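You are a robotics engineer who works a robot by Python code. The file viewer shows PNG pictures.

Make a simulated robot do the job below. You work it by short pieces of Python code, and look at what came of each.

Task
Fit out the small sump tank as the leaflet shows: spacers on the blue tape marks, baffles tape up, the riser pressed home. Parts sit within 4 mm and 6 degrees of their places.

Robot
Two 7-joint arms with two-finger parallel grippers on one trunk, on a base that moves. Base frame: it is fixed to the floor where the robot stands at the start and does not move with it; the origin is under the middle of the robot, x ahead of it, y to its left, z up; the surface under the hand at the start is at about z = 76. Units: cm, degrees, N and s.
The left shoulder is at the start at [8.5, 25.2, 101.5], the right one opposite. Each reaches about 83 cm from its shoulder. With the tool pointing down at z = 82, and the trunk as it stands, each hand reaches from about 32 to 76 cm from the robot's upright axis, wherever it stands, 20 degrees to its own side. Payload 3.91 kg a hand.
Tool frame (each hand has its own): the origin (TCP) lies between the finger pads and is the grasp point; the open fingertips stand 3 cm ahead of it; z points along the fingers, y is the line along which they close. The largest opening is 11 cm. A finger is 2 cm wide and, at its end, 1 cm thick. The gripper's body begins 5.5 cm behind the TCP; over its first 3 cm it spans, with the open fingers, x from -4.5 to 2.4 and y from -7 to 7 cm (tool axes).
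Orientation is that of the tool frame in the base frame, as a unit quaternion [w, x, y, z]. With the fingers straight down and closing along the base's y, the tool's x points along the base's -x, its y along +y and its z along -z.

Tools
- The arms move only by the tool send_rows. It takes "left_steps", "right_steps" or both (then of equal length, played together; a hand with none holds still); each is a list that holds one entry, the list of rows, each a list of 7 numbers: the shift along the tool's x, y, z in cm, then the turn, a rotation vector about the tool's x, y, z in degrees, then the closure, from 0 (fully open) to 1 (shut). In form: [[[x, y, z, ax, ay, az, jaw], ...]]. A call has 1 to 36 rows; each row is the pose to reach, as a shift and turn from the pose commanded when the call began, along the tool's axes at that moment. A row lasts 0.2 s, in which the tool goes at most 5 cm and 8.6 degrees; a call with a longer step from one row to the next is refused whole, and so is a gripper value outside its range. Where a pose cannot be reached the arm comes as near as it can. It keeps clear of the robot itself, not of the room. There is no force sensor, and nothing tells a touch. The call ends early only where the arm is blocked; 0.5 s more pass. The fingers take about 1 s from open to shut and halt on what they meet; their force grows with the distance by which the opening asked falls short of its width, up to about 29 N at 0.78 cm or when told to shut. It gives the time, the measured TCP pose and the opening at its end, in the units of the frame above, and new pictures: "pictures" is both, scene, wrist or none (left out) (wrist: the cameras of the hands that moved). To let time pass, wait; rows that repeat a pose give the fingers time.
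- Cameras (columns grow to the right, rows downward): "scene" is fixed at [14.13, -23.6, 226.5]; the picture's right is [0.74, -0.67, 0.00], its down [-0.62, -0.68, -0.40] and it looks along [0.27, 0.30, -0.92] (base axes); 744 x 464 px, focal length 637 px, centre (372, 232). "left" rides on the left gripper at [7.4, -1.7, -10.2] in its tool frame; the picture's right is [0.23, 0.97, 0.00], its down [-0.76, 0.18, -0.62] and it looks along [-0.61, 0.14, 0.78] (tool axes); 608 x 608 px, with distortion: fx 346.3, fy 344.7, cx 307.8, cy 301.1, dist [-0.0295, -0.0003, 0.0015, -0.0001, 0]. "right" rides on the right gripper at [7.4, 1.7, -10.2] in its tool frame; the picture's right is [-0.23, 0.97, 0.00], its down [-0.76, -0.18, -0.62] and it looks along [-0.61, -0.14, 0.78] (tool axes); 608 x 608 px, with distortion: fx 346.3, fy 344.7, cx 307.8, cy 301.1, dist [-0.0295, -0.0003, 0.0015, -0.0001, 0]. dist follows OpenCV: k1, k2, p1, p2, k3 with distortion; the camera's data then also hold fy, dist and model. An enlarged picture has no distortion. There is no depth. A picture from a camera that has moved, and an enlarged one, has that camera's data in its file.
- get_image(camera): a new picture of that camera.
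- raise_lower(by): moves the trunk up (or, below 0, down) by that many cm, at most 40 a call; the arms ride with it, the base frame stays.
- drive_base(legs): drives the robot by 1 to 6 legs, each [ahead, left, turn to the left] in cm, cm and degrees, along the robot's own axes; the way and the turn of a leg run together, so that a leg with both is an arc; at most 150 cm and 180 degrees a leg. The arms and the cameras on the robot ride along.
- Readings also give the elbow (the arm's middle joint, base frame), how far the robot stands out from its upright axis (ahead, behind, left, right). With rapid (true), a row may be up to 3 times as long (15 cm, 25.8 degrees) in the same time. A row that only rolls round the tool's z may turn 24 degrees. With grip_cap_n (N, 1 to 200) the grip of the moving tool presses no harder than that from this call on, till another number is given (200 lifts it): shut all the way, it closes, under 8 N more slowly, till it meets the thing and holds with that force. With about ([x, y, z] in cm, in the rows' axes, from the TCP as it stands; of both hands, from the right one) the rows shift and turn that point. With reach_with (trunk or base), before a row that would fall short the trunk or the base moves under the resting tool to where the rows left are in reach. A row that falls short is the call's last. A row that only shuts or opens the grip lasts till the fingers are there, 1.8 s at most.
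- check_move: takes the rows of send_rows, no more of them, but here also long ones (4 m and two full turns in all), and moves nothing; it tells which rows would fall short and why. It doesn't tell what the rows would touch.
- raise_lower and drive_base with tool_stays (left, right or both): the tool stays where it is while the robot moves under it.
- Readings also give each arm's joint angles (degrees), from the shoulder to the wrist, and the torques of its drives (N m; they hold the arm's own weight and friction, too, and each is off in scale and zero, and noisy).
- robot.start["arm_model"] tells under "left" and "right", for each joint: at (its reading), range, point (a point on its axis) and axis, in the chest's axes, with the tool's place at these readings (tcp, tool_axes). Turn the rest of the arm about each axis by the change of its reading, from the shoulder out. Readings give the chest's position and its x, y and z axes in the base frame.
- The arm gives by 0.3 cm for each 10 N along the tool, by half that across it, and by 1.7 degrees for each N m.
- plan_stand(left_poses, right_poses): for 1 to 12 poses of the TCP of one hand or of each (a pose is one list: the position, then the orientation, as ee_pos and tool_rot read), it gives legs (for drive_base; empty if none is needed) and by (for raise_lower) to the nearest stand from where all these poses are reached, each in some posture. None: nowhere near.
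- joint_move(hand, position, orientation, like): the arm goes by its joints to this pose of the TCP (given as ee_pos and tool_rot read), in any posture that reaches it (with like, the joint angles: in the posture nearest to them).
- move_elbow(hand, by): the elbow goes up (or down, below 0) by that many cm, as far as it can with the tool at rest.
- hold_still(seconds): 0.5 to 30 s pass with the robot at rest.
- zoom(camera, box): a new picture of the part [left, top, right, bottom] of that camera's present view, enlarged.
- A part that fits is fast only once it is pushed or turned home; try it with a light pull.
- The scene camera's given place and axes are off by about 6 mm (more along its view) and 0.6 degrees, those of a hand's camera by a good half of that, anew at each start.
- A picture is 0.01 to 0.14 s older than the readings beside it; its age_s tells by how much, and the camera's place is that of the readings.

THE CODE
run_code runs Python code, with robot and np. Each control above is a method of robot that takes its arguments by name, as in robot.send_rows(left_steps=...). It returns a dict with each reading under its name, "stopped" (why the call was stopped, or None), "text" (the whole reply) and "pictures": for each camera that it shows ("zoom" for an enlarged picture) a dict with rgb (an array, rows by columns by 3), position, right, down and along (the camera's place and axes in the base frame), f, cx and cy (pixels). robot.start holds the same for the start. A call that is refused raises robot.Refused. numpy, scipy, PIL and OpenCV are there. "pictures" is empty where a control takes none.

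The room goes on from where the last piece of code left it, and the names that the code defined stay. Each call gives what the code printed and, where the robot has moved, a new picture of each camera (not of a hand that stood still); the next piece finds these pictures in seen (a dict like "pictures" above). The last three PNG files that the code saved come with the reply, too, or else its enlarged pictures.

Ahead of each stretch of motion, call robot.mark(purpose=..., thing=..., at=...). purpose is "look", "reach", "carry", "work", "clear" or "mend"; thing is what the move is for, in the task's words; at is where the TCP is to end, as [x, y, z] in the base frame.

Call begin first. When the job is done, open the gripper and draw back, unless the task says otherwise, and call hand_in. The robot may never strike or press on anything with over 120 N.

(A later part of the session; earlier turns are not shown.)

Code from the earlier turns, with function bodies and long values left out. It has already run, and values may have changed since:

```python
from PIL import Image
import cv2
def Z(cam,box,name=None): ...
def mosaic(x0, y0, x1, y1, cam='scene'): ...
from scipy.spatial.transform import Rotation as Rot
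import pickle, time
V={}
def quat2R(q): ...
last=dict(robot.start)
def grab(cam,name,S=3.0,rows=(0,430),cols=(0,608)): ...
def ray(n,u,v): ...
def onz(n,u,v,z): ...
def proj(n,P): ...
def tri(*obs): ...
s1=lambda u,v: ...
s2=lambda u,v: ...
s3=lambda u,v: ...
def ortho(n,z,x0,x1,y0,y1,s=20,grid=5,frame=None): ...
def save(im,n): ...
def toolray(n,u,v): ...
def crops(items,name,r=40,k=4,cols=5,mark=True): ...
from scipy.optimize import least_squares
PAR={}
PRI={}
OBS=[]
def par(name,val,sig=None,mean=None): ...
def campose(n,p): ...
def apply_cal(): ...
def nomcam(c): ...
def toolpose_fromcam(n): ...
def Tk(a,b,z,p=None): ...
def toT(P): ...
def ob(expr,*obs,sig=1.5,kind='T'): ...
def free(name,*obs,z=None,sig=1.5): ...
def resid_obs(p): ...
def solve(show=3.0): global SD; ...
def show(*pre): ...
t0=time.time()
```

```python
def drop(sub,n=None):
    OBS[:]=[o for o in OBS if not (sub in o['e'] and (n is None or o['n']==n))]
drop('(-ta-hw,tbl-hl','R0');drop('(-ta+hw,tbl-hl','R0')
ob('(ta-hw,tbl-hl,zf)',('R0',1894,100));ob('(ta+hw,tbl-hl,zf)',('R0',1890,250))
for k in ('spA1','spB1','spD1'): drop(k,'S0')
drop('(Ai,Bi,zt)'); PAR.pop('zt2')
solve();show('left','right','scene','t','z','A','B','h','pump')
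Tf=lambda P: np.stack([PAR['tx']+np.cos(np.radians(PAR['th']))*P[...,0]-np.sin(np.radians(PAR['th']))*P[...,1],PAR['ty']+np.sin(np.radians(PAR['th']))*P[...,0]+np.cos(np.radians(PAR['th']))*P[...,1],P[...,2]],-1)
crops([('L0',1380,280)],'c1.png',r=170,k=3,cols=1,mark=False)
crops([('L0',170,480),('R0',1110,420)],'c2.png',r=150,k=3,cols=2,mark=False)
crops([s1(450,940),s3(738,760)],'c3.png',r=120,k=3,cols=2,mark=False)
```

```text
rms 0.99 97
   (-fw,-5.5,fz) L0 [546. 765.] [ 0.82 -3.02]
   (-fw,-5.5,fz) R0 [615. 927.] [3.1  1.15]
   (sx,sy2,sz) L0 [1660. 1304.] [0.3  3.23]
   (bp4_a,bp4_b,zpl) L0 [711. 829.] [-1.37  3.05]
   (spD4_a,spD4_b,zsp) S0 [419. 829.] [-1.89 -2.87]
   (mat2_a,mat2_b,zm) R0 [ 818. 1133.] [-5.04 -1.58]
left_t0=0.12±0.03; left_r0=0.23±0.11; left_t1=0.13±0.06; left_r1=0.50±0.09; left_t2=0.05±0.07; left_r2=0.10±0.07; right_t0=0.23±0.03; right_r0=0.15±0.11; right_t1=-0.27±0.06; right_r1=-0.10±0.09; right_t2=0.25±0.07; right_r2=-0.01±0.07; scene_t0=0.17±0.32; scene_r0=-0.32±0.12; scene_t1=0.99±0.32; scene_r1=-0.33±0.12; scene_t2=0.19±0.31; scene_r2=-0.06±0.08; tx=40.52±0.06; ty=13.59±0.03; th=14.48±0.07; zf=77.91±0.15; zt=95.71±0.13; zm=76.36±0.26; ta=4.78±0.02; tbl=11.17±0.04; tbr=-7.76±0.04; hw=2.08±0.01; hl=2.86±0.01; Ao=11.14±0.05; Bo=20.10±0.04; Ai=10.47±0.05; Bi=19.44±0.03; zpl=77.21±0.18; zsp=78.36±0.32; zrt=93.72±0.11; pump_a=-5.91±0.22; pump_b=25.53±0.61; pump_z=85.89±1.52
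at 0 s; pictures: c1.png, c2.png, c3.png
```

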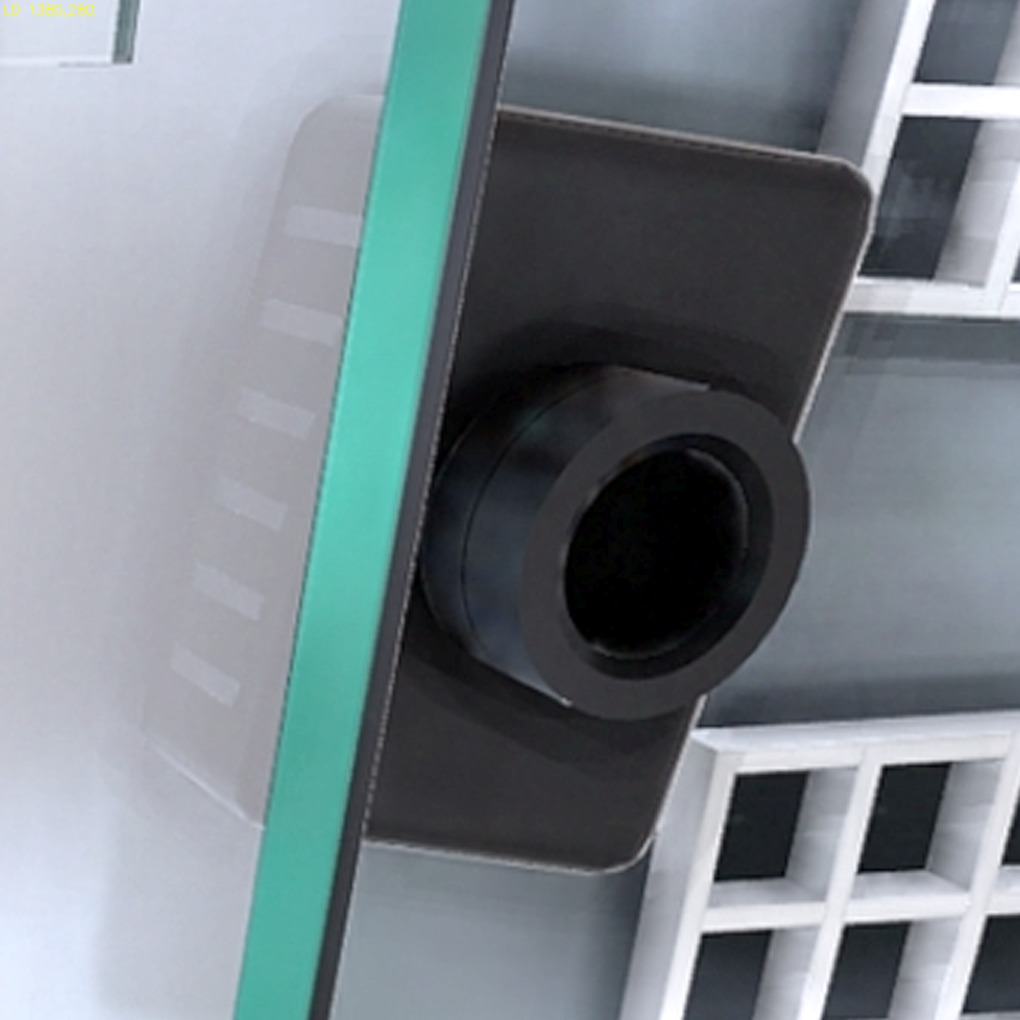

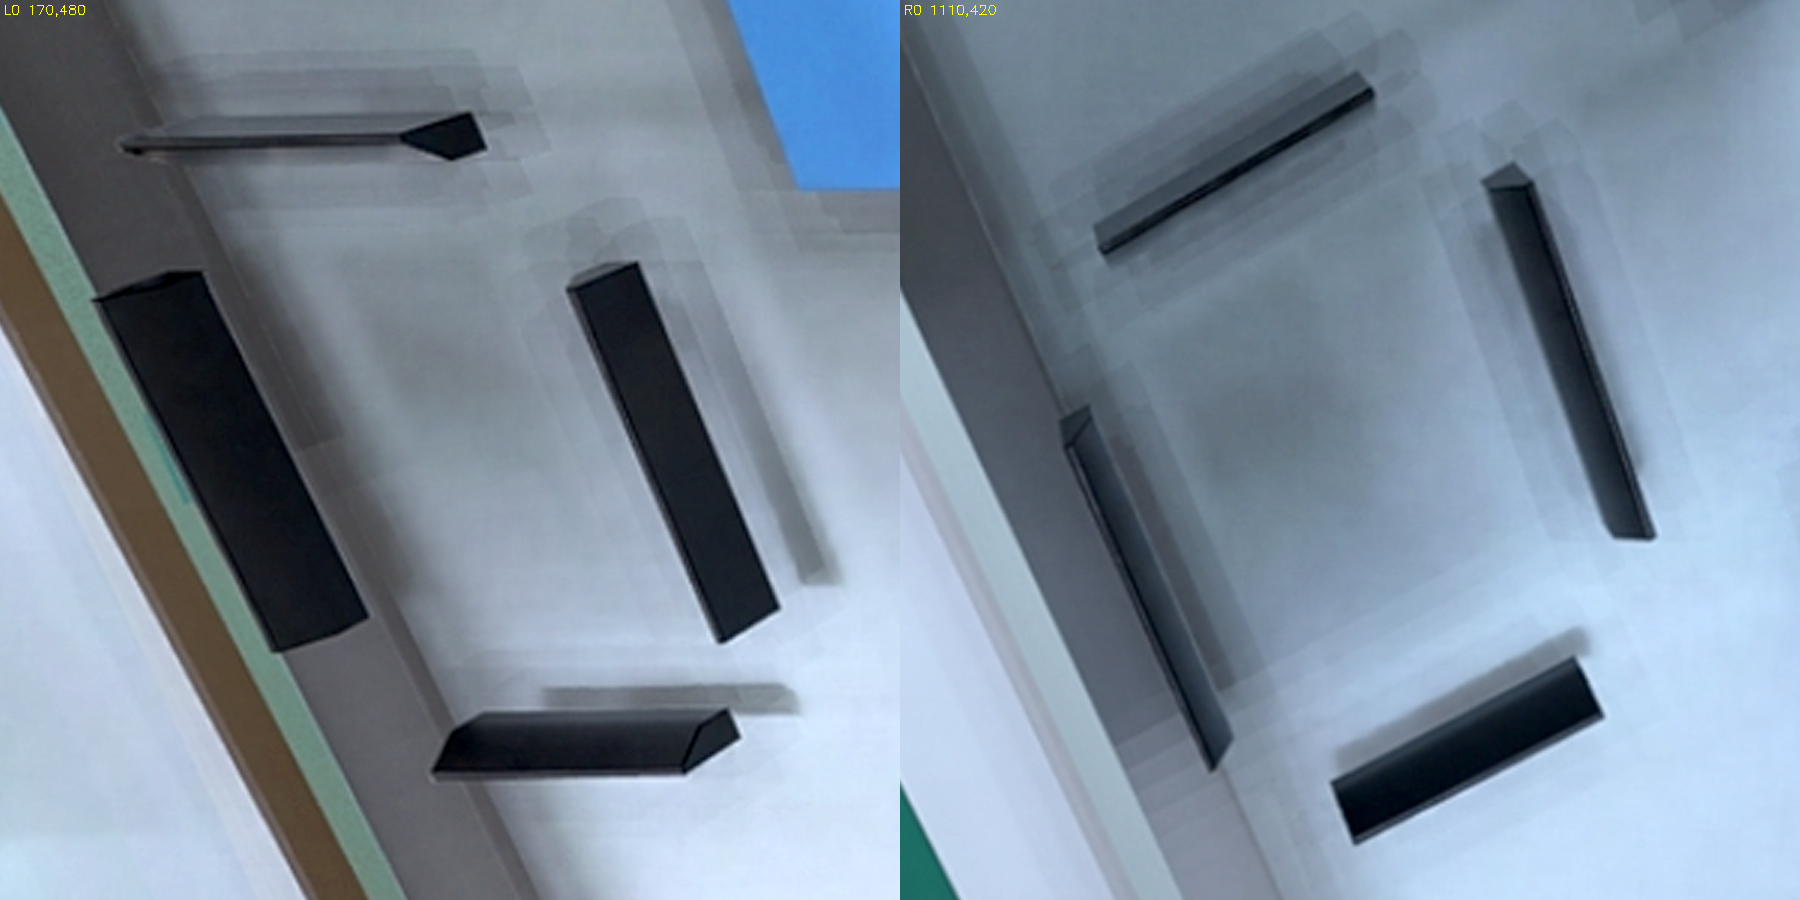

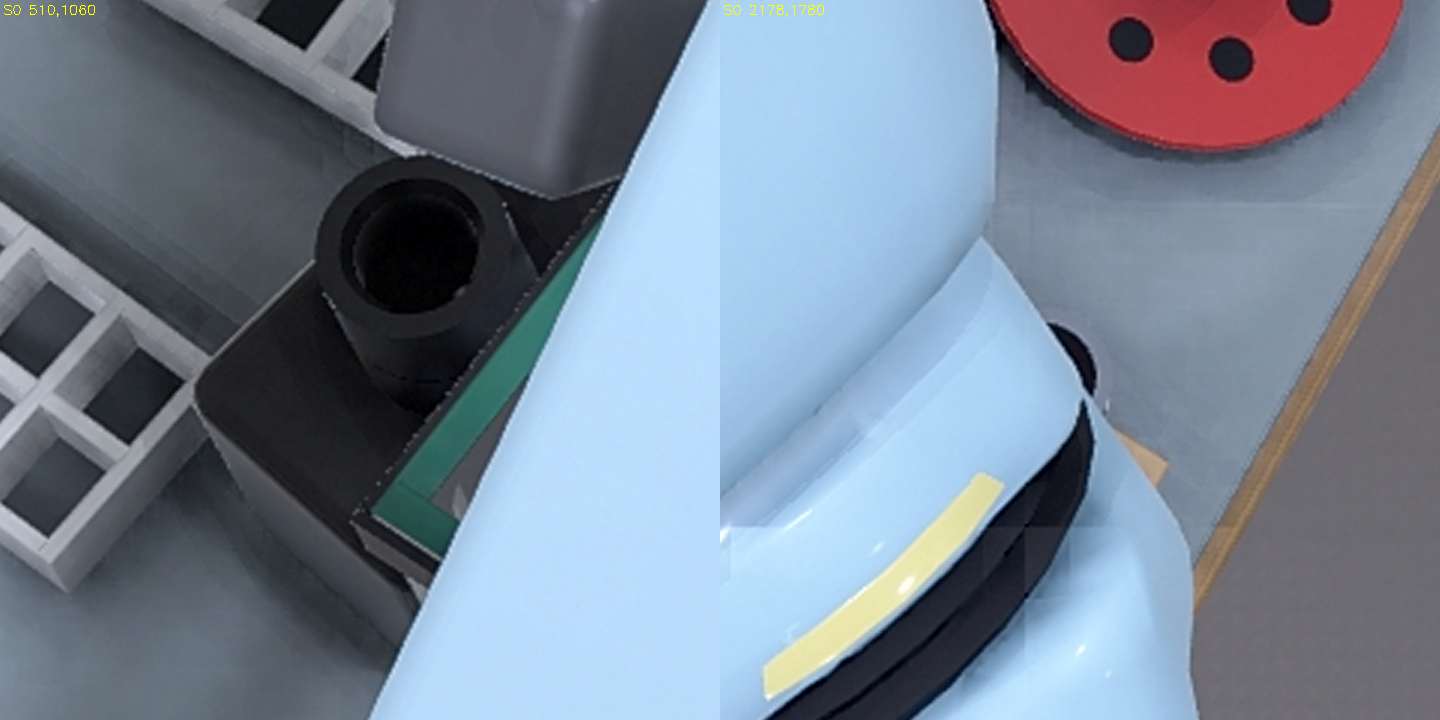

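```python
for k,v in dict(ca=0,cb=-15.7,cha=3.4,chb=2.7,cla=2,clb=1.5,zc=79).items(): par(k,v)
ob('(ca-cha,cb-clb,zc)',('L0',60,379.3),('R0',1028.3,354.7));ob('(ca-cha,cb+clb,zc)',('L0',154,376),('R0',1118.3,301.7))
ob('(ca+cha,cb-clb,zc)',('L0',164.3,587.7),('R0',1112,551));ob('(ca+cha,cb+clb,zc)',('L0',248.7,587.3),('R0',1195,508.3))
ob('(ca-cla,cb+chb,zc)',('L0',209.7,426.7),('R0',1170.7,331.3));ob('(ca+cla,cb+chb,zc)',('L0',260.7,544),('R0',1211.7,449.3))
ob('(ca-cla,cb-chb,zc)',('L0',52,429.7),('R0',1015.3,419));ob('(ca+cla,cb-chb,zc)',('L0',112,547.3),('R0',1064.3,527))
solve();show('c','zc','zf','zt')
T=lambda n,u,v,z: toT(onz(n,u,v,z))
c=lambda u,v:(1210+u/3,110+v/3)
for z in (82,83,84):
    print(z,[T('L0',*c(*q),z) for q in [(885,163),(643,878),(318,82),(262,830)]],T('S0',390+192/3,940+372/3,z))
print('bottom',T('L0',*c(140,742),76.8))
for z in (85,86,87): print(z,T('L0',*c(667,553),z),T('L0',*c(808,520),z),T('S0',390+414/3,940+246/3,z))
print('stand',[T('R0',*q,76.8) for q in [(860,540),(928,660)]],[T('R0',*q,79.3) for q in [(851,564),(925,693),(459,781)]],T('S0',2058+(1168-720)/3,1660+463/3,79.3))
print('holes',[T('R0',*q,79.3) for q in [(827,661),(685,735),(553,806)]])
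for z in (90,92,94,96): print(z,T('S0',2058+(1055-720)/3,1660+370/3,z),T('R0',625,880,z),T('R0',788,821,z))
```

```text
rms 0.93 113
   (-fw,-5.5,fz) L0 [546. 765.] [ 0.85 -3.  ]
   (-fw,-5.5,fz) R0 [615. 927.] [3.12 1.16]
   (sx,sy2,sz) L0 [1660. 1304.] [0.32 3.24]
   (bp4_a,bp4_b,zpl) L0 [711. 829.] [-1.36  3.04]
   (spD4_a,spD4_b,zsp) S0 [419. 829.] [-1.88 -2.88]
   (mat2_a,mat2_b,zm) R0 [ 818. 1133.] [-5.03 -1.6 ]
zf=77.92±0.15; zt=95.71±0.13; ca=-0.00±0.02; cb=-15.63±0.04; cha=3.52±0.02; chb=2.74±0.02; cla=1.98±0.02; clb=1.58±0.02; zc=79.34±0.16
82 [array([-8.5 , 28.35, 82.  ]), array([-2.44, 27.65, 82.  ]), array([-9.2 , 22.88, 82.  ]), array([-2.98, 23.5 , 82.  ])] [-8.13 28.53 82.  ]
83 [array([-8.54, 27.92, 83.  ]), array([-2.64, 27.24, 83.  ]), array([-9.22, 22.6 , 83.  ]), array([-3.16, 23.21, 83.  ])] [-8.32 28.12 83.  ]
84 [array([-8.57, 27.49, 84.  ]), array([-2.84, 26.83, 84.  ]), array([-9.23, 22.32, 84.  ]), array([-3.35, 22.91, 84.  ])] [-8.51 27.71 84.  ]
bottom [-2.98 23.43 76.8 ]
85 [-5.75 25.93 85.  ] [-5.99 27.16 85.  ] [-5.68 25.97 85.  ]
86 [-5.87 25.54 86.  ] [-6.1  26.73 86.  ] [-5.89 25.57 86.  ]
87 [-5.99 25.14 87.  ] [-6.21 26.3  87.  ] [-6.1  25.17 87.  ]
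stand [array([ -0.46, -25.62,  76.8 ]), array([  4.96, -25.64,  76.8 ])] [array([ -0.46, -25.78,  79.3 ]), array([  5.19, -25.83,  79.3 ]), array([ -0.44, -44.94,  79.3 ])] [  5.1  -44.72  79.3 ]
holes [array([  2.27, -28.54,  79.3 ]), array([  2.26, -35.31,  79.3 ]), array([  2.32, -42.29,  79.3 ])]
90 [  2.36 -42.03  90.  ] [  2.15 -34.88  90.  ] [  2.75 -29.    90.  ]
92 [  1.81 -41.85  92.  ] [  1.29 -33.54  92.  ] [  1.84 -28.09  92.  ]
94 [  1.25 -41.67  94.  ] [  0.42 -32.2   94.  ] [  0.93 -27.17  94.  ]
96 [  0.69 -41.5   96.  ] [ -0.44 -30.86  96.  ] [  0.03 -26.26  96.  ]
at 0 s; pictures: none, as the robot has not moved
```

```python
R0m=np.diag([-1.,1,-1])
def Rof(yaw,tilt=0,roll=0): return Rot.from_euler('z',yaw,degrees=True).as_matrix()@R0m@Rot.from_euler('YX',[tilt,roll],degrees=True).as_matrix()
def eul(R,near=0):
    y,t,r=Rot.from_matrix(R0m.T@R).as_euler('ZYX',degrees=True); y=-y
    return near+(y-near+180)%360-180,t,r
ST={'left':dict(yaw=0,jaw=0.),'right':dict(yaw=0,jaw=0.)}
def meas(h): return np.array(last[h+'_ee_pos'],float),quat2R(last[h+'_tool_rot'])
for h in ST: ST[h]['p'],ST[h]['R']=meas(h)
def J(gap): return float(np.clip(1-gap/11.0,0,1))
def W(p=None,yaw=None,tilt=None,roll=None,gap=None,v=20,w=36,dt=0): return dict(p=p,yaw=yaw,tilt=tilt,roll=roll,jaw=None if gap is None else J(gap),v=v,w=w,dt=dt)
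def plan(h,wps,win=0.5,base='meas',delay=0):
    p0,Rb=meas(h) if base=='meas' else (ST[h]['p'],ST[h]['R'])
    s=np.r_[p0,eul(Rb,ST[h]['yaw']),ST[h]['jaw']]; S=[s]; Ts=[0.]
    if delay: S.append(s);Ts.append(delay)
    for w in wps:
        n=S[-1].copy()
        if w['p'] is not None: n[:3]=w['p']
        for i,k in enumerate(('yaw','tilt','roll','jaw')):
            if w[k] is not None: n[3+i]=w[k]
        d=max(np.linalg.norm(n[:3]-S[-1][:3])/w['v'],np.linalg.norm(n[3:6]-S[-1][3:6])/w['w'],abs(n[6]-S[-1][6])*1.0,w['dt'],1e-3)
        S.append(n);Ts.append(Ts[-1]+d)
    S=np.array(S); tot=Ts[-1]+win; N=max(1,int(np.ceil(tot/0.2-0.3)))
    out=[]
    for t in np.arange(1,N+1)*tot/N:
        tt=np.linspace(t-win,t,41)
        out.append([np.interp(tt,Ts,S[:,i]).mean() for i in range(7)])
    out=np.array(out); out[-1]=S[-1]
    return dict(h=h,states=out,p0=p0,Rb=Rb)
def rows_of(states,p0,Rb):
    return [[*map(float,Rb.T@(s[:3]-p0)),*map(float,Rot.from_matrix(Rb.T@Rof(*s[3:6])).as_rotvec(degrees=True)),float(np.clip(s[6],0,1))] for s in states]
def status(r=None):
    r=r or last
    for h in ('left','right'):
        p,R_=np.array(r[h+'_ee_pos']),quat2R(r[h+'_tool_rot'])
        e=np.array(eul(R_,ST[h]['yaw'])); e[0]-=PAR['th']
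        print(h,'base',p,'T',toT(p),'yawT/tilt/roll',e,'err',p-ST[h]['p'],'gap',r[h+'_finger_gap'],'\n    q',r[h+'_joint angles'],'elbow',r[h+'_elbow'],'tq',r[h+'_joint torques'])
    print('t',r['time'],'stopped',r['stopped'],'chest',r['chest position'],'base',r['robot x, y, heading'])
def run(*plans,check=False,quiet=False,**kw):
    global last
    N=max(len(p['states']) for p in plans)
    for p in plans: p['states']=np.vstack([p['states']]+[p['states'][-1:]]*(N-len(p['states'])))
    if check:
        idx=np.arange(N) if N<=36 else np.linspace(0,N-1,36).round().astype(int)
        r=robot.check_move(**{p['h']+'_steps':[rows_of(p['states'][idx],p['p0'],p['Rb'])] for p in plans}); print(N,'rows;',r['text']); return r
    nch=int(np.ceil(N/36)); i=0
    for ch in np.array_split(np.arange(N),nch):
        r=robot.send_rows(**{p['h']+'_steps':[rows_of(p['states'][ch],p['p0'],p['Rb'])] for p in plans},**kw)
        last=r
        for p in plans:
            s=p['states'][ch[-1]]; p['p0'],p['Rb']=s[:3].copy(),Rof(*s[3:6])
            ST[p['h']].update(p=p['p0'],R=p['Rb'],yaw=s[3],jaw=s[6])
        if r['stopped']: print('STOPPED',r['text']); break
    if not quiet: print(N,'rows'); status(r)
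    return r
def Y(yT): return PAR['th']+yT
def mark(purpose,thing,p): robot.mark(purpose=purpose,thing=thing,at=[round(float(x),1) for x in p])
pl=plan('left',[W(Tk(-5.8,27.5,104),Y(-85),-12,0,gap=9),W(Tk(-5.8,28.3,92),Y(-96.6),-15,0)])
pr=plan('right',[W(Tk(2.3,-40,106),Y(0),0,0,gap=5),W(Tk(2.3,-42.3,98))])
run(pl,pr,check=True)
print(np.c_[toT(pl['states'][:,:3]),pl['states'][:,3:]])
pl2=plan('left',[W(Tk(-5.8,27.5,104),Y(-85),-12,0,gap=9),W(Tk(-5.8,26.4,82.5),Y(-96.6),-15,0),W(Tk(-5.8,26.4,104)),W(Tk(0,-14.8,104),Y(-90)),W(Tk(0,-14.8,83.6))])
run(pl2,check=True)
```

```text
16 rows; every row is in reach
[[ -2.47  12.63 108.09  -1.26  -0.23   0.     0.  ]
 [ -2.66  13.48 107.85  -5.22  -0.91   0.     0.01]
 [ -2.97  14.85 107.48 -11.59  -1.99   0.     0.03]
 [ -3.3   16.32 107.07 -18.44  -3.15   0.     0.05]
 [ -3.63  17.79 106.67 -25.3   -4.32   0.     0.07]
 [ -3.96  19.26 106.26 -32.16  -5.48   0.     0.08]
 [ -4.29  20.74 105.86 -39.02  -6.65   0.     0.1 ]
 [ -4.62  22.21 105.46 -45.87  -7.81   0.     0.12]
 [ -4.95  23.68 105.05 -52.73  -8.98   0.     0.14]
 [ -5.28  25.15 104.65 -59.59 -10.14   0.     0.15]
 [ -5.57  26.5  103.89 -66.13 -11.29   0.     0.17]
 [ -5.75  27.41 101.88 -71.53 -12.36   0.     0.18]
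 [ -5.8   27.86  98.58 -75.76 -13.36   0.     0.18]
 [ -5.8   28.1   95.   -79.22 -14.25   0.     0.18]
 [ -5.8   28.25  92.77 -81.37 -14.81   0.     0.18]
 [ -5.8   28.3   92.   -82.12 -15.     0.     0.18]]
39 rows; left hand would fall short: row 29, 30, 31, 32, 33, 34, 35, 36 (row 29: joint 2 at its end (1 is at the shoulder); short by 1.4 cm and 0.0 degrees; another posture of the arm reaches the last pose; with reach_with the robot looks for a place from which the rows are in reach)
at 0 s; pictures: scene
```

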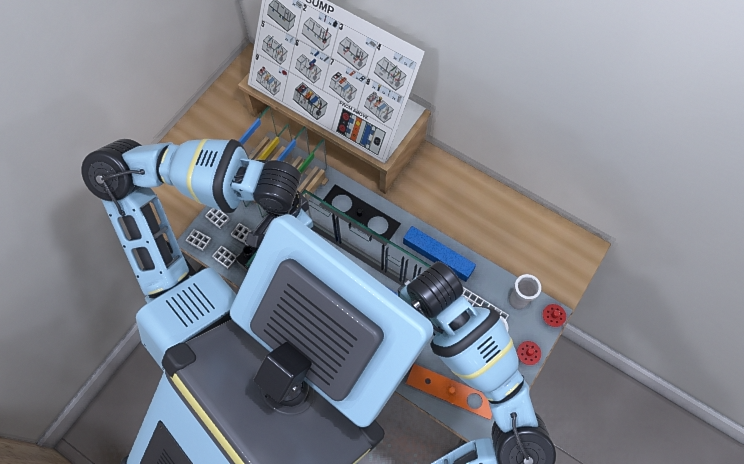

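```python
AM=robot.start['arm_model']
def chest(r=None):
    r=r or last; return np.array(r['chest position']),np.array(r['chest axes']).T
def fk(h,q,ch=None):
    m=AM[h]; R_=np.eye(3); t=np.zeros(3); pts=[];axs=[]
    for i in range(7):
        a=np.array(m['axis'][i]);p=np.array(m['point'][i])
        pts.append(R_@p+t);axs.append(R_@a)
        Ri=Rot.from_rotvec(a/np.linalg.norm(a)*np.radians(q[i]-m['at'][i])).as_matrix()
        t=R_@(p-Ri@p)+t; R_=R_@Ri
    cp,cR=ch or chest()
    return cp+cR@(R_@np.array(m['tcp'])+t),cR@R_@np.array(m['tool_axes']).T,np.array(pts)@cR.T+cp,np.array(axs)@cR.T
print(fk('left',last['left_joint angles'])[:3])
def ik(h,p,R_,q0,ch=None,it=60,lim=True):
    q=np.array(q0,float); rg=np.array(AM[h]['range'])
    for _ in range(it):
        tp,tR,pts,axs=fk(h,q,ch); e=np.r_[p-tp,20*Rot.from_matrix(R_@tR.T).as_rotvec()]
        if np.linalg.norm(e)<0.02: return q
        Jm=np.vstack([np.cross(axs,tp-pts).T,20*axs.T])
        dq=np.degrees(Jm.T@np.linalg.solve(Jm@Jm.T+4*np.eye(6),e)); dq*=min(1,25/np.abs(dq).max())
        q=q+dq
        if lim: q=np.clip(q,rg[:,0],rg[:,1])
    return None
def sols(h,p,R_,ch=None,n=60):
    rg=np.array(AM[h]['range']); rs=np.random.RandomState(0); out=[]
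    for _ in range(n):
        q=ik(h,p,R_,rs.uniform(rg[:,0],rg[:,1]),ch)
        if q is not None: out.append(np.r_[q,fk(h,q,ch)[2][3],np.minimum(q-rg[:,0],rg[:,1]-q).min()])
    out=np.array(out)
    return out[np.argsort(out[:,9])] if len(out) else out
for nm,p,R_ in [('pick',Tk(-5.8,26.4,82.5),Rof(Y(-96.6),-15)),('above',Tk(0,-14.8,104),Rof(Y(-90),-15)),('place',Tk(0,-14.8,83.6),Rof(Y(-90),-15))]:
    print(nm);print(sols('left',p,R_).round(0))
ps=lambda p,R_:[*map(float,p),*map(float,np.roll(Rot.from_matrix(R_).as_quat(),1))]
print(robot.plan_stand(left_poses=[ps(Tk(-5.8,26.4,82.5),Rof(Y(-96.6),-15)),ps(Tk(0,-14.8,104),Rof(Y(-90),-15)),ps(Tk(0,-14.8,83.6),Rof(Y(-90),-15))])['text'])
```

```text
(array([ 35.31,  25.02, 108.16]), array([[-1., -0.,  0.],
       [-0.,  1., -0.],
       [-0., -0., -1.]]), array([[  8.53,  18.19, 101.48],
       [  8.53,  25.19, 101.48],
       [ 10.25,  32.86, 107.63],
       [ 16.51,  49.24, 123.26],
       [ 23.59,  42.31, 126.03],
       [ 35.27,  25.03, 127.16],
       [ 35.28,  25.03, 121.66]]))
pick
[[  14.   54.   40.  144.  -88.  115.  135.    4.   53.   84.    0.]
 [  14.   54.   40.  144.  -88.  115.  135.    4.   53.   84.    0.]
 [  14.   54.   40.  144.  -88.  115.  135.    4.   53.   84.    0.]
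 [  14.   54.   40.  144.  -88.  115.  135.    4.   53.   84.    0.]
 [  14.   54.   40.  144.   92. -115.  -45.    4.   53.   84.    0.]
 [  14.   54.   40.  144.   92. -115.  -45.    4.   53.   84.    0.]
 [  14.   54.   40.  144.   92. -115.  -45.    4.   53.   84.    0.]
 [  14.   54.   40.  144.   92. -115.  -45.    4.   53.   84.    0.]
 [  13.   55.   41.  144.   92. -113.  -45.    4.   54.   84.    0.]
 [  -9.   65.   53.  144.   95.  -98.  -46.    2.   56.   92.    0.]
 [ 170.  115. -126.  144.   96.  -97.  -46.    2.   56.   92.    0.]
 [ -13.   66.   56.  144.   96.  -95.  -46.    1.   57.   93.    0.]
 [ -20.   68.   61.  144.   97.  -92.  -46.    1.   57.   94.    0.]
 [ 154.  111. -115.  144.  -83.   90.  133.    1.   57.   96.    0.]
 [ -52.   71.   86.  144.  100.  -80.  -48.    1.   58.  101.    0.]
 [ -66.   71.   97.  144.  101.  -75.  -49.    1.   58.  103.    0.]
 [ -66.   71.   97.  144.  101.  -75.  -49.    1.   58.  103.    0.]
 [ -66.   71.   97.  144.  -79.   75.  131.    1.   58.  103.    0.]
 [ 170.   -8.  126.  144.   72.   55.  -13.   33.   23.  124.    0.]
 [ 170.   -8.  126.  144.   72.   55.  -13.   33.   23.  124.    0.]
 [  36.  140.  -36.  144.  -45.   28.  101.   10.   48.  126.    0.]]
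above
[[ 124.    8.  -50.  101.  -88.  115. -164.   42.   28.  103.    0.]
 [ 124.    8.  -50.  101.  -88.  115. -164.   42.   28.  103.    0.]
 [ 124.    8.  -50.  101.   92. -115.   16.   42.   28.  103.    0.]
 [ 124.    8.  -50.  101.   92. -115.   16.   42.   28.  103.    0.]
 [ 124.    8.  -50.  101.   92. -115.   16.   42.   28.  103.    0.]
 [ 124.    8.  -50.  101.   92. -115.   16.   42.   28.  103.    0.]
 [ 126.   10.  -53.  101.  -86.  112. -164.   42.   29.  104.    3.]
 [ 128.   12.  -56.  101.  -83.  108. -164.   41.   30.  105.    7.]
 [ 144.   19.  -76.  101.  110.  -91.   11.   39.   33.  113.   24.]]
place
[[  89.    8.  -50.  113.   60. -115.    4.   36.   28.   83.    0.]
 [  94.   12.  -56.  113. -114.  109. -172.   38.   30.   86.    0.]
 [  95.   13.  -57.  113.   66. -108.    8.   38.   30.   86.    7.]
 [ 102.   17.  -64.  113. -108.  100. -169.   39.   32.   90.    3.]
 [ 105.   18.  -68.  113.   74.  -96.   13.   39.   33.   91.   19.]
 [ 111.   20.  -74.  113.   78.  -90.   14.   40.   34.   94.   25.]
 [ 135.   21.  -99.  113.   92.  -67.   16.   40.   34.  106.   31.]
 [ 147.   18. -113.  113.  -79.   53. -166.   39.   33.  113.    6.]
 [ 160.   10. -127.  113.  -66.   39. -172.   37.   29.  119.    0.]]
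legs: []
by: 0.0
at 0 s; pictures: scene
```

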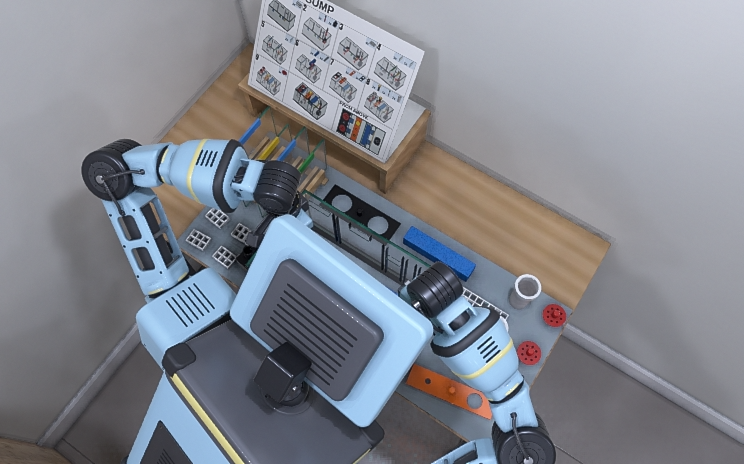

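```python
for q in [(160,143),(245,50),(612,240),(432,140)]:
    print(T('S0',(q[0]-160)*6,(q[1]-80)*6,76.5))
print('origin',toT([0,0,0]),toT([8.5,25.2,101]),toT([8.5,-25.2,101]))
up=np.eye(3)
for x in (-30,-10,10,30):
    for z in (185,190,195,200,205):
        r=robot.plan_stand(left_poses=[ps([x,25.2,z],up)]); print(x,z,r['text'].replace('\n',' '))
```

```text
[ 7.72 68.66 76.5 ]
[45.2  68.72 76.5 ]
[ 49.2 -45.9  76.5]
[49.2   7.46 76.5 ]
origin [-42.64  -3.02   0.  ] [-28.1   19.25 101.  ] [-40.71 -29.55 101.  ]
-30 185 legs: [[-7.5, 0.0, 0.0]] by: 20.0
-30 190 legs: [[-22.5, 0.0, 0.0]] by: 20.0
-30 195 legs: [[-22.5, 0.0, 0.0]] by: 20.0
-30 200 legs: [[-30.0, -7.5, 0.0]] by: 20.0
-30 205 legs: None by: None
-10 185 legs: [] by: 20.0
-10 190 legs: [] by: 20.0
-10 195 legs: [[-7.5, 0.0, 0.0]] by: 20.0
-10 200 legs: [[-15.0, 0.0, 0.0]] by: 20.0
-10 205 legs: None by: None
10 185 legs: [] by: 20.0
10 190 legs: [] by: 20.0
10 195 legs: [] by: 20.0
10 200 legs: [] by: 20.0
10 205 legs: None by: None
30 185 legs: [] by: 20.0
30 190 legs: [[15.0, 0.0, 0.0]] by: 20.0
30 195 legs: [[15.0, 0.0, 0.0]] by: 20.0
30 200 legs: [[15.0, 0.0, 0.0]] by: 20.0
30 205 legs: None by: None
at 0 s; pictures: scene
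```

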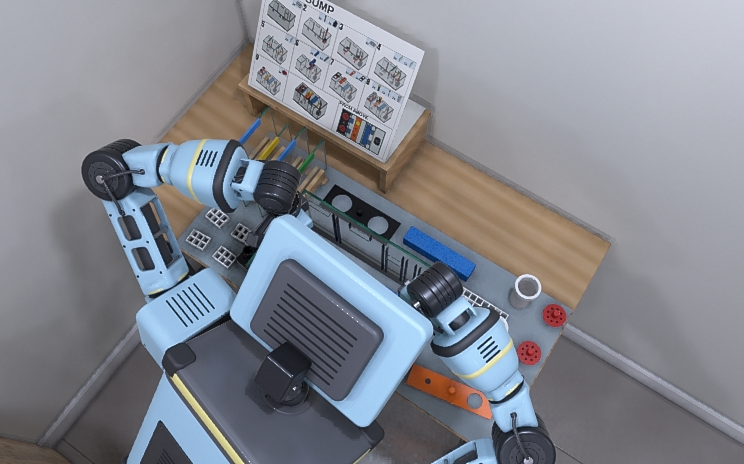

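```python
def family(h,p,R_,ch,wsign=None,step=5):
    """analytic-ish sweep over the elbow's swivel, by continuation from seeds"""
    rg=np.array(AM[h]['range']); out=[]
    seeds=[[120,20,-70,100,90,-80,0],[60,50,-30,120,90,-80,0]] if h=='left' else [[120,20,-70,100,-80,90,-90],[60,50,-30,120,-80,90,-90]]
    q=None
    for s in seeds:
        q=ik(h,p,R_,s,ch,lim=False)
        if q is not None and q[3]>0: break
    if q is None: return np.zeros((0,11))
    for sg in (1,-1):
        qq=q.copy(); prev=None
        for k in range(60):
            tp,tR,pts,axs=fk(h,qq,ch)
            Jm=np.vstack([np.cross(axs,tp-pts).T,20*axs.T]); n=np.linalg.svd(Jm)[2][-1]
            if prev is None: n=n*sg
            elif n@prev<0: n=-n
            prev=n; w=(qq+180)%360-180
            out.append(np.r_[w,pts[3],np.minimum(w-rg[:,0],rg[:,1]-w)[:6].min()])
            qq=ik(h,p,R_,qq+n*step*2,ch,lim=False)
            if qq is None: break
    return np.array(out)
def best(h,p,R_,ch,zmin=100):
    F=family(h,p,R_,ch)
    F=F[F[:,9]>zmin] if len(F) else F
    return F[F[:,10].argmax()].round(0) if len(F) else None
keysL={'pump':(Tk(-5.8,26.4,82.5),-96.6,-15),'pumpup':(Tk(-5.8,26.4,104),-96.6,-15),'pplace':(Tk(0,-14.8,83.6),-90,-15),'pplaceup':(Tk(0,-14.8,104),-90,-15),
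'spA':(Tk(-8.7,32.2,80.2),0,0),'spAup':(Tk(-8.7,32.2,103),0,0),'tNL':(Tk(-4.8,11.2,81.4),0,0),'tNLup':(Tk(-4.8,11.2,103),0,0),'tFR':(Tk(4.8,-7.8,81.4),0,0),
'baf':(Tk(15.5,45,92),0,0),'bafup':(Tk(15.5,27,113),0,0),'bafpl':(Tk(0,-11,114),0,0),'plate':(Tk(19.6,11.2,80),0,0)}
cp0,cR0=chest()
for by in (10,20):
    print('by',by)
    for k,(p,y,t) in keysL.items(): print('  ',k.ljust(9),best('left',p,Rof(Y(y),t),(cp0+[0,0,by],cR0)))
```

```text
by 10
   pump      [   2.  141.  -30.  139. -153.   -2. -155.   24.   47.  131.    5.]
   pumpup    [ 84. 118. -35. 139. 127. -79. -54.  -0.  56. 122.   5.]
   pplace    [113.  22. -94. 110.  73. -72.  15.  40.  35. 105.  34.]
   pplaceup  [137.  21. -84. 110. 101. -81.  14.  40.  34. 118.  33.]
   spA       [ 13. 126. -38. 143.  54. -27.  84.  18.  53. 127.   1.]
   spAup     [ 87. 128. -41. 144. 117. -82.  39.  -5.  53. 125.  -0.]
   tNL       [ 86.  60. -74. 141.  64. -93.  92.  24.  53. 100.   3.]
   tNLup     [147.  61. -89. 142. 113. -94.  96.  26.  53. 119.   2.]
   tFR       [ 121.   24. -105.  104.   82.  -75.   96.   40.   36.  109.   40.]
   baf       [ 140.    6.  107.   87. -107.  -73.  -74.   40.   32.  119.   29.]
   bafup     [ 163.   65. -105.   92.  107. -109.   42.   22.   54.  121.    6.]
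   bafpl     [ 151.   18.  -83.   98.  117. -100.   99.   38.   32.  126.   15.]
   plate     [ 120.   46. -104.   89.   87.  -72.   58.   33.   47.  108.   43.]
by 20
   pump      [-14. 113. -12. 129.  63. -20. -24.  20.  56. 127.  15.]
   pumpup    [ 35. 146. -36. 144. 147. -27. -90.  11.  45. 148.   0.]
   pplace    [ 98.  20. -94. 102.  60. -68.   9.  37.  34. 107.  42.]
   pplaceup  [123.  22. -86. 113.  85. -79.  16.  41.  35. 120.  31.]
   spA       [-13. 107. -18. 131.  42. -36.  86.  17.  57. 125.  13.]
   spAup     [ 84. 122. -61. 148.  95. -69.  45.  -2.  55. 133.  -4.]
   tNL       [ 69.  56. -72. 130.  48. -86.  85.  21.  51. 105.  14.]
   tNLup     [108.  61. -70. 146.  89. -99.  98.  27.  53. 117.  -2.]
   tFR       [ 106.   22. -102.   96.   69.  -73.   93.   38.   35.  110.   42.]
   baf       [ 117.   84. -100.   84.   91.  -73.   14.   15.   58.  120.   42.]
   bafup     [ 153.   71. -107.  101.  101.  -98.   44.   21.   56.  127.   17.]
   bafpl     [146.  20. -93. 107. 110. -89. 102.  39.  33. 133.  24.]
   plate     [105.  42. -99.  79.  79. -66.  55.  34.  45. 112.  48.]
at 0 s; pictures: none, as the robot has not moved
```

```python
def stand(dx,dy,hd,by):
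    Rz=Rot.from_euler('z',hd,degrees=True).as_matrix(); return (Rz@cp0+[dx,dy,by],Rz@cR0)
def best(h,p,R_,ch,zmin=100):
    F=family(h,p,R_,ch)
    F=F[(F[:,9]>zmin)&(F[:,1]<85)] if len(F) else F
    return F[F[:,10].argmax()].round(0) if len(F) else None
for st in [(-2,-8,14.5,12),(-2,-8,14.5,20),(-3,-12,14.5,16)]:
    ch=stand(*st); print(st,toT(ch[0]+ch[1]@[2,25.2,0]))
    for k,(p,y,t) in keysL.items(): print('  ',k.ljust(9),best('left',p,Rof(Y(y),t),ch))
```

```text
(-2, -8, 14.5, 12) [-38.05  14.93 113.48]
   pump      [ 78.  79. -61. 117.  88. -71. -63.  -1.  51. 108.  27.]
   pumpup    [145.  82. -95. 119. 112. -93. -57.  -1.  52. 116.  22.]
   pplace    [106.  14. -88.  97.  74. -75.  -8.  29.  31. 103.  37.]
   pplaceup  [135.  14. -86.  99. 102. -80.  -5.  30.  32. 119.  35.]
   spA       [ 73.  84. -62. 121.  73. -72.  38.  -4.  52. 110.  23.]
   spAup     [  71.   84.  -16.  125.   97. -109.   39.   -4.   52.  112.    6.]
   tNL       [ 90.  51. -74. 123.  65. -92.  69.  13.  47. 101.  21.]
   tNLup     [137.  53. -87. 126. 103. -96.  74.  15.  48. 118.  18.]
   tFR       [ 116.   14. -100.   88.   81.  -77.   75.   30.   32.  108.   37.]
   baf       [ 132.   50. -113.   45.  106.  -81.   -7.   17.   47.  115.   34.]
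   bafup     [ 155.   40. -111.   62.  110.  -99.   19.   19.   43.  126.   15.]
   bafpl     [153.  11. -91.  89. 117. -95.  79.  28.  29. 129.  17.]
   plate     [ 117.   22. -104.   55.   94.  -72.   33.   28.   36.  108.   43.]
(-2, -8, 14.5, 20) [-38.05  14.93 121.48]
   pump      [ 73.  73. -67. 109.  82. -63. -66.   0.  51. 113.  35.]
   pumpup    [117.  84. -80. 121. 103. -85. -59.  -2.  52. 121.  23.]
   pplace    [ 99.  13. -92.  90.  68. -68. -11.  28.  30. 107.  36.]
   pplaceup  [127.  15. -91. 101.  93. -74.  -4.  30.  32. 123.  38.]
   spA       [ 73.  78. -74. 112.  66. -63.  39.  -1.  51. 114.  32.]
   spAup     None
   tNL       [ 82.  48. -77. 115.  56. -84.  65.  12.  45. 105.  29.]
   tNLup     [122.  54. -86. 128.  90. -93.  74.  15.  48. 121.  16.]
   tFR       [103.  13. -97.  80.  71. -76.  71.  29.  30. 109.  36.]
   baf       [ 121.   47. -109.   39.  105.  -74.   -9.   18.   46.  119.   37.]
   bafup     [ 148.   44. -111.   70.  106.  -91.   23.   18.   45.  130.   22.]
   bafpl     [145.  12. -94.  96. 110. -89.  82.  29.  30. 133.  25.]
   plate     [104.  16. -91.  41.  82. -70.  27.  28.  32. 110.  39.]
(-3, -12, 14.5, 16) [-40.02  11.3  117.48]
   pump      [102.  78. -93. 106.  93. -62. -72.  -0.  48. 113.  38.]
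   pumpup    [141.  83. -98. 113. 108. -90. -66.  -3.  48. 119.  25.]
   pplace    [102.  19. -88.  95.  72. -72. -14.  26.  30. 105.  42.]
   pplaceup  [130.  20. -88. 101.  98. -78.  -9.  28.  31. 121.  37.]
   spA       [ 77.  81. -70. 110.  73. -66.  30.  -3.  47. 112.  34.]
   spAup     [  50.   81.   -1.  119.   89. -107.   30.   -5.   47.  113.    8.]
   tNL       [ 86.  53. -74. 116.  63. -86.  60.  10.  43. 104.  28.]
   tNLup     [132.  58. -90. 124.  97. -93.  66.  12.  45. 120.  20.]
   tFR       [ 112.   18. -101.   84.   79.  -74.   69.   28.   29.  110.   41.]
   baf       None
   bafup     [ 150.   40. -114.   55.  110.  -95.   12.   18.   40.  128.   20.]
   bafpl     [149.  17. -93.  93. 113. -93.  76.  26.  29. 130.  21.]
   plate     [105.  18. -83.  38.  78. -76.  21.  27.  30. 107.  36.]
at 0 s; pictures: none, as the robot has not moved
```

```python
mark('reach','pump',Tk(-5.8,26.4,82.5))
last=robot.raise_lower(by=14,tool_stays='both'); print(last['text'])
```

```text
time: 2.8
left_ee_pos: [35.23, 24.97, 108.1]
left_tool_rot: [0.0, -0.001, 1.0, 0.0]
left_finger_gap: 10.98
left_joint angles: [-0.2, 129.8, 41.0, 131.9, 122.4, -73.0, 59.8]
left_joint torques: [9.41, 6.07, 6.7, -4.47, 0.1, -0.05, -0.04]
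left_elbow: [17.86, 49.46, 134.41]
right_ee_pos: [42.62, -6.73, 107.64]
right_tool_rot: [0.0, 0.001, 1.0, 0.0]
right_finger_gap: 10.99
right_joint angles: [122.4, 24.3, -77.5, 107.7, -79.1, 102.5, -94.6]
right_joint torques: [16.16, 1.45, 6.19, -1.31, 0.06, 0.09, -0.02]
right_elbow: [37.3, -36.18, 119.07]
trunk travel left (down, up): [-41.5, 9.9]
robot x, y, heading: [-0.07, -0.19, -0.2]
stands out: [47.6, 28.6, 57.2, 42.7]
chest position: [4.22, 0.1, 115.76]
chest axes: [[0.9024, 0.0, -0.4309], [0.0, 1.0, 0.0], [0.4309, 0.0, 0.9024]]
at 3 s; pictures: scene
```

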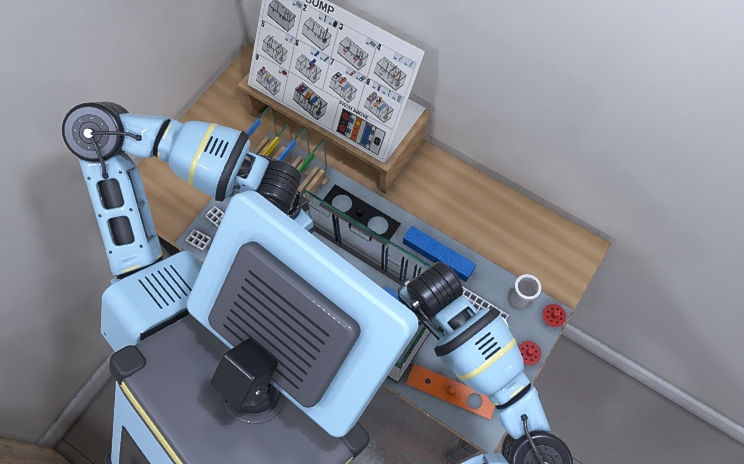

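```python
last=robot.drive_base(legs=[[1.7,-6.6,14.7]],tool_stays='both'); print(last['text'])
ch=chest(); print(toT(ch[0]+ch[1]@[2,25.2,0]),toT(ch[0]+ch[1]@[2,-25.2,0]))
```

```text
time: 5.8
left_ee_pos: [35.45, 24.88, 108.15]
left_tool_rot: [0.0, 0.001, 1.0, 0.0]
left_finger_gap: 10.98
left_joint angles: [-8.6, 137.2, 46.3, 123.0, 123.4, -71.7, 44.6]
left_joint torques: [10.82, 4.72, 6.74, -4.2, 0.02, 0.01, 0.0]
left_elbow: [12.42, 44.14, 135.29]
right_ee_pos: [42.63, -6.93, 107.71]
right_tool_rot: [0.002, 0.002, 1.0, 0.0]
right_finger_gap: 10.99
right_joint angles: [122.9, 32.2, -76.2, 119.3, -75.8, 102.1, -76.1]
right_joint torques: [14.41, 0.84, 5.93, -1.33, 0.14, 0.14, -0.04]
right_elbow: [46.83, -36.76, 119.61]
trunk travel left (down, up): [-41.2, 10.2]
robot x, y, heading: [2.74, -6.31, 14.1]
stands out: [44.7, 28.6, 54.0, 47.2]
chest position: [6.53, -5.19, 115.92]
chest axes: [[0.8743, 0.2232, -0.431], [-0.2474, 0.9689, -0.0001], [0.4176, 0.1067, 0.9024]]
[-35.74  15.51 115.06] [-35.88 -34.88 115.06]
at 6 s; pictures: scene
```

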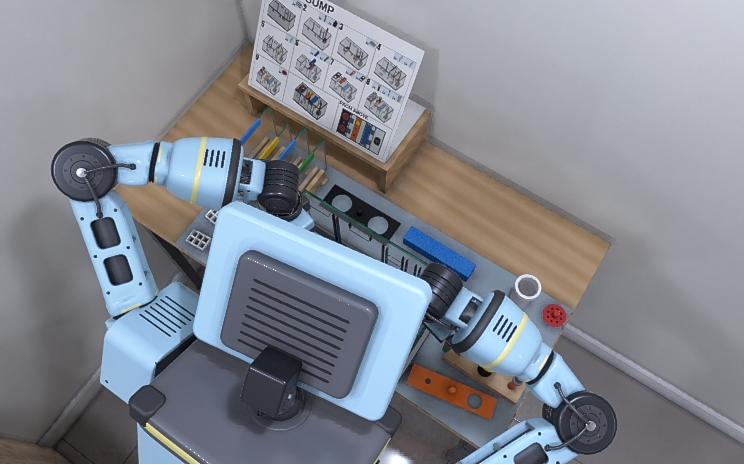

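```python
def newview(cam,name,S=3.0,rows=(0,430),noise=True):
    v=grab(cam,name,S,rows); v['raw']={k:np.array(v[k],float) for k in ('position','right','down','along')}
    apply_cal(); return v
def overlay(n,segs=(),pts=(),col=(255,0,255),im=None):
    im=V[n]['rgb'].copy() if im is None else im
    for A,B in segs:
        P=np.linspace(A,B,12); ok=(P-V[n]['position'])@V[n]['along']>1
        uv=proj(n,P[ok])
        if len(uv)>1: cv2.polylines(im,[np.round(uv*8).astype(np.int32)],False,col,1,cv2.LINE_AA,3)
    for P in pts:
        u,v=proj(n,P); cv2.circle(im,(int(u*8),int(v*8)),32,col,1,cv2.LINE_AA,3)
    return im
def rect(a,b,z,ha,hb,ang=0):
    c,s=np.cos(np.radians(ang)),np.sin(np.radians(ang))
    C=[Tk(a+c*i*ha-s*j*hb,b+s*i*ha+c*j*hb,z) for i,j in ((-1,-1),(1,-1),(1,1),(-1,1))]
    return [(C[i],C[(i+1)%4]) for i in range(4)]
def tanksegs():
    p=PAR; S=rect(0,0,p['zt'],p['Ao'],p['Bo'])+rect(0,0,p['zt'],p['Ai'],p['Bi'])
    for a in (-1,1):
        for b in (p['tbl'],p['tbr']): S+=rect(a*p['ta'],b,p['zf'],p['hw'],p['hl'])
    return S+rect(p['ca'],p['cb'],p['zc'],p['cha'],p['chb'])
for c_,n in (('left','L1'),('right','R1')):
    newview(c_,n); save(overlay(n,tanksegs()),n+'.png')
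    tp,R_=toolpose_fromcam(n); print(tp-V[n]['tp'],eul(R_))
ch=chest()
pL=Tk(-5.8,28.3,104); RL=Rof(Y(-96.6),-15)
F=family('left',pL,RL,ch); F=F[(F[:,10]>5)]; print(F[np.argsort(F[:,9])].round(0))
```

```text
[-0.16 -0.05 -0.  ] (np.float64(-0.29064631752538617), np.float64(0.19828959980618002), np.float64(0.2438734763037466))
[-0.1   0.04 -0.08] (np.float64(-0.03674612981018299), np.float64(-0.15105503523070085), np.float64(-0.09393597656698574))
[[  54.   76.   -6.  123.  105. -107.  -54.    1.   52.  109.    8.]
 [  57.   80.  -12.  123.  107. -103.  -55.   -0.   53.  111.   12.]
 [  62.   83.  -19.  123.  108. -100.  -56.   -1.   53.  113.   15.]
 [  68.   84.  -26.  123.  109.  -98.  -57.   -1.   53.  114.   17.]
 [  75.   85.  -34.  123.  109.  -97.  -57.   -1.   53.  114.   18.]
 [  82.   86.  -41.  123.  110.  -96.  -58.   -1.   53.  115.   19.]
 [  89.   86.  -48.  123.  110.  -96.  -58.   -2.   53.  115.   19.]
 [  96.   87.  -56.  123.  110.  -95.  -58.   -2.   53.  115.   20.]
 [ 103.   87.  -63.  123.  110.  -95.  -58.   -2.   53.  115.   20.]
 [ 103.   87.  -63.  123.  110.  -95.  -58.   -2.   53.  115.   20.]
 [ 109.   87.  -70.  123.  110.  -94.  -58.   -2.   53.  116.   21.]
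 [ 116.   87.  -77.  123.  111.  -94.  -58.   -2.   53.  116.   21.]
 [ 123.   87.  -84.  123.  111.  -94.  -59.   -2.   53.  116.   21.]
 [ 130.   87.  -91.  123.  111.  -93.  -59.   -2.   53.  116.   21.]
 [ 137.   87.  -99.  123.  111.  -93.  -59.   -2.   53.  116.   21.]
 [ 144.   87. -106.  123.  111.  -93.  -59.   -2.   53.  116.   21.]
 [ 151.   87. -113.  123.  111.  -92.  -59.   -2.   53.  117.   19.]
 [ 158.   87. -120.  123.  112.  -92.  -59.   -2.   53.  117.   12.]
 [ 164.  -17.  126.  123. -125.  -70. -175.   26.   18.  138.    6.]]
at 6 s; pictures: L1.png, R1.png
```

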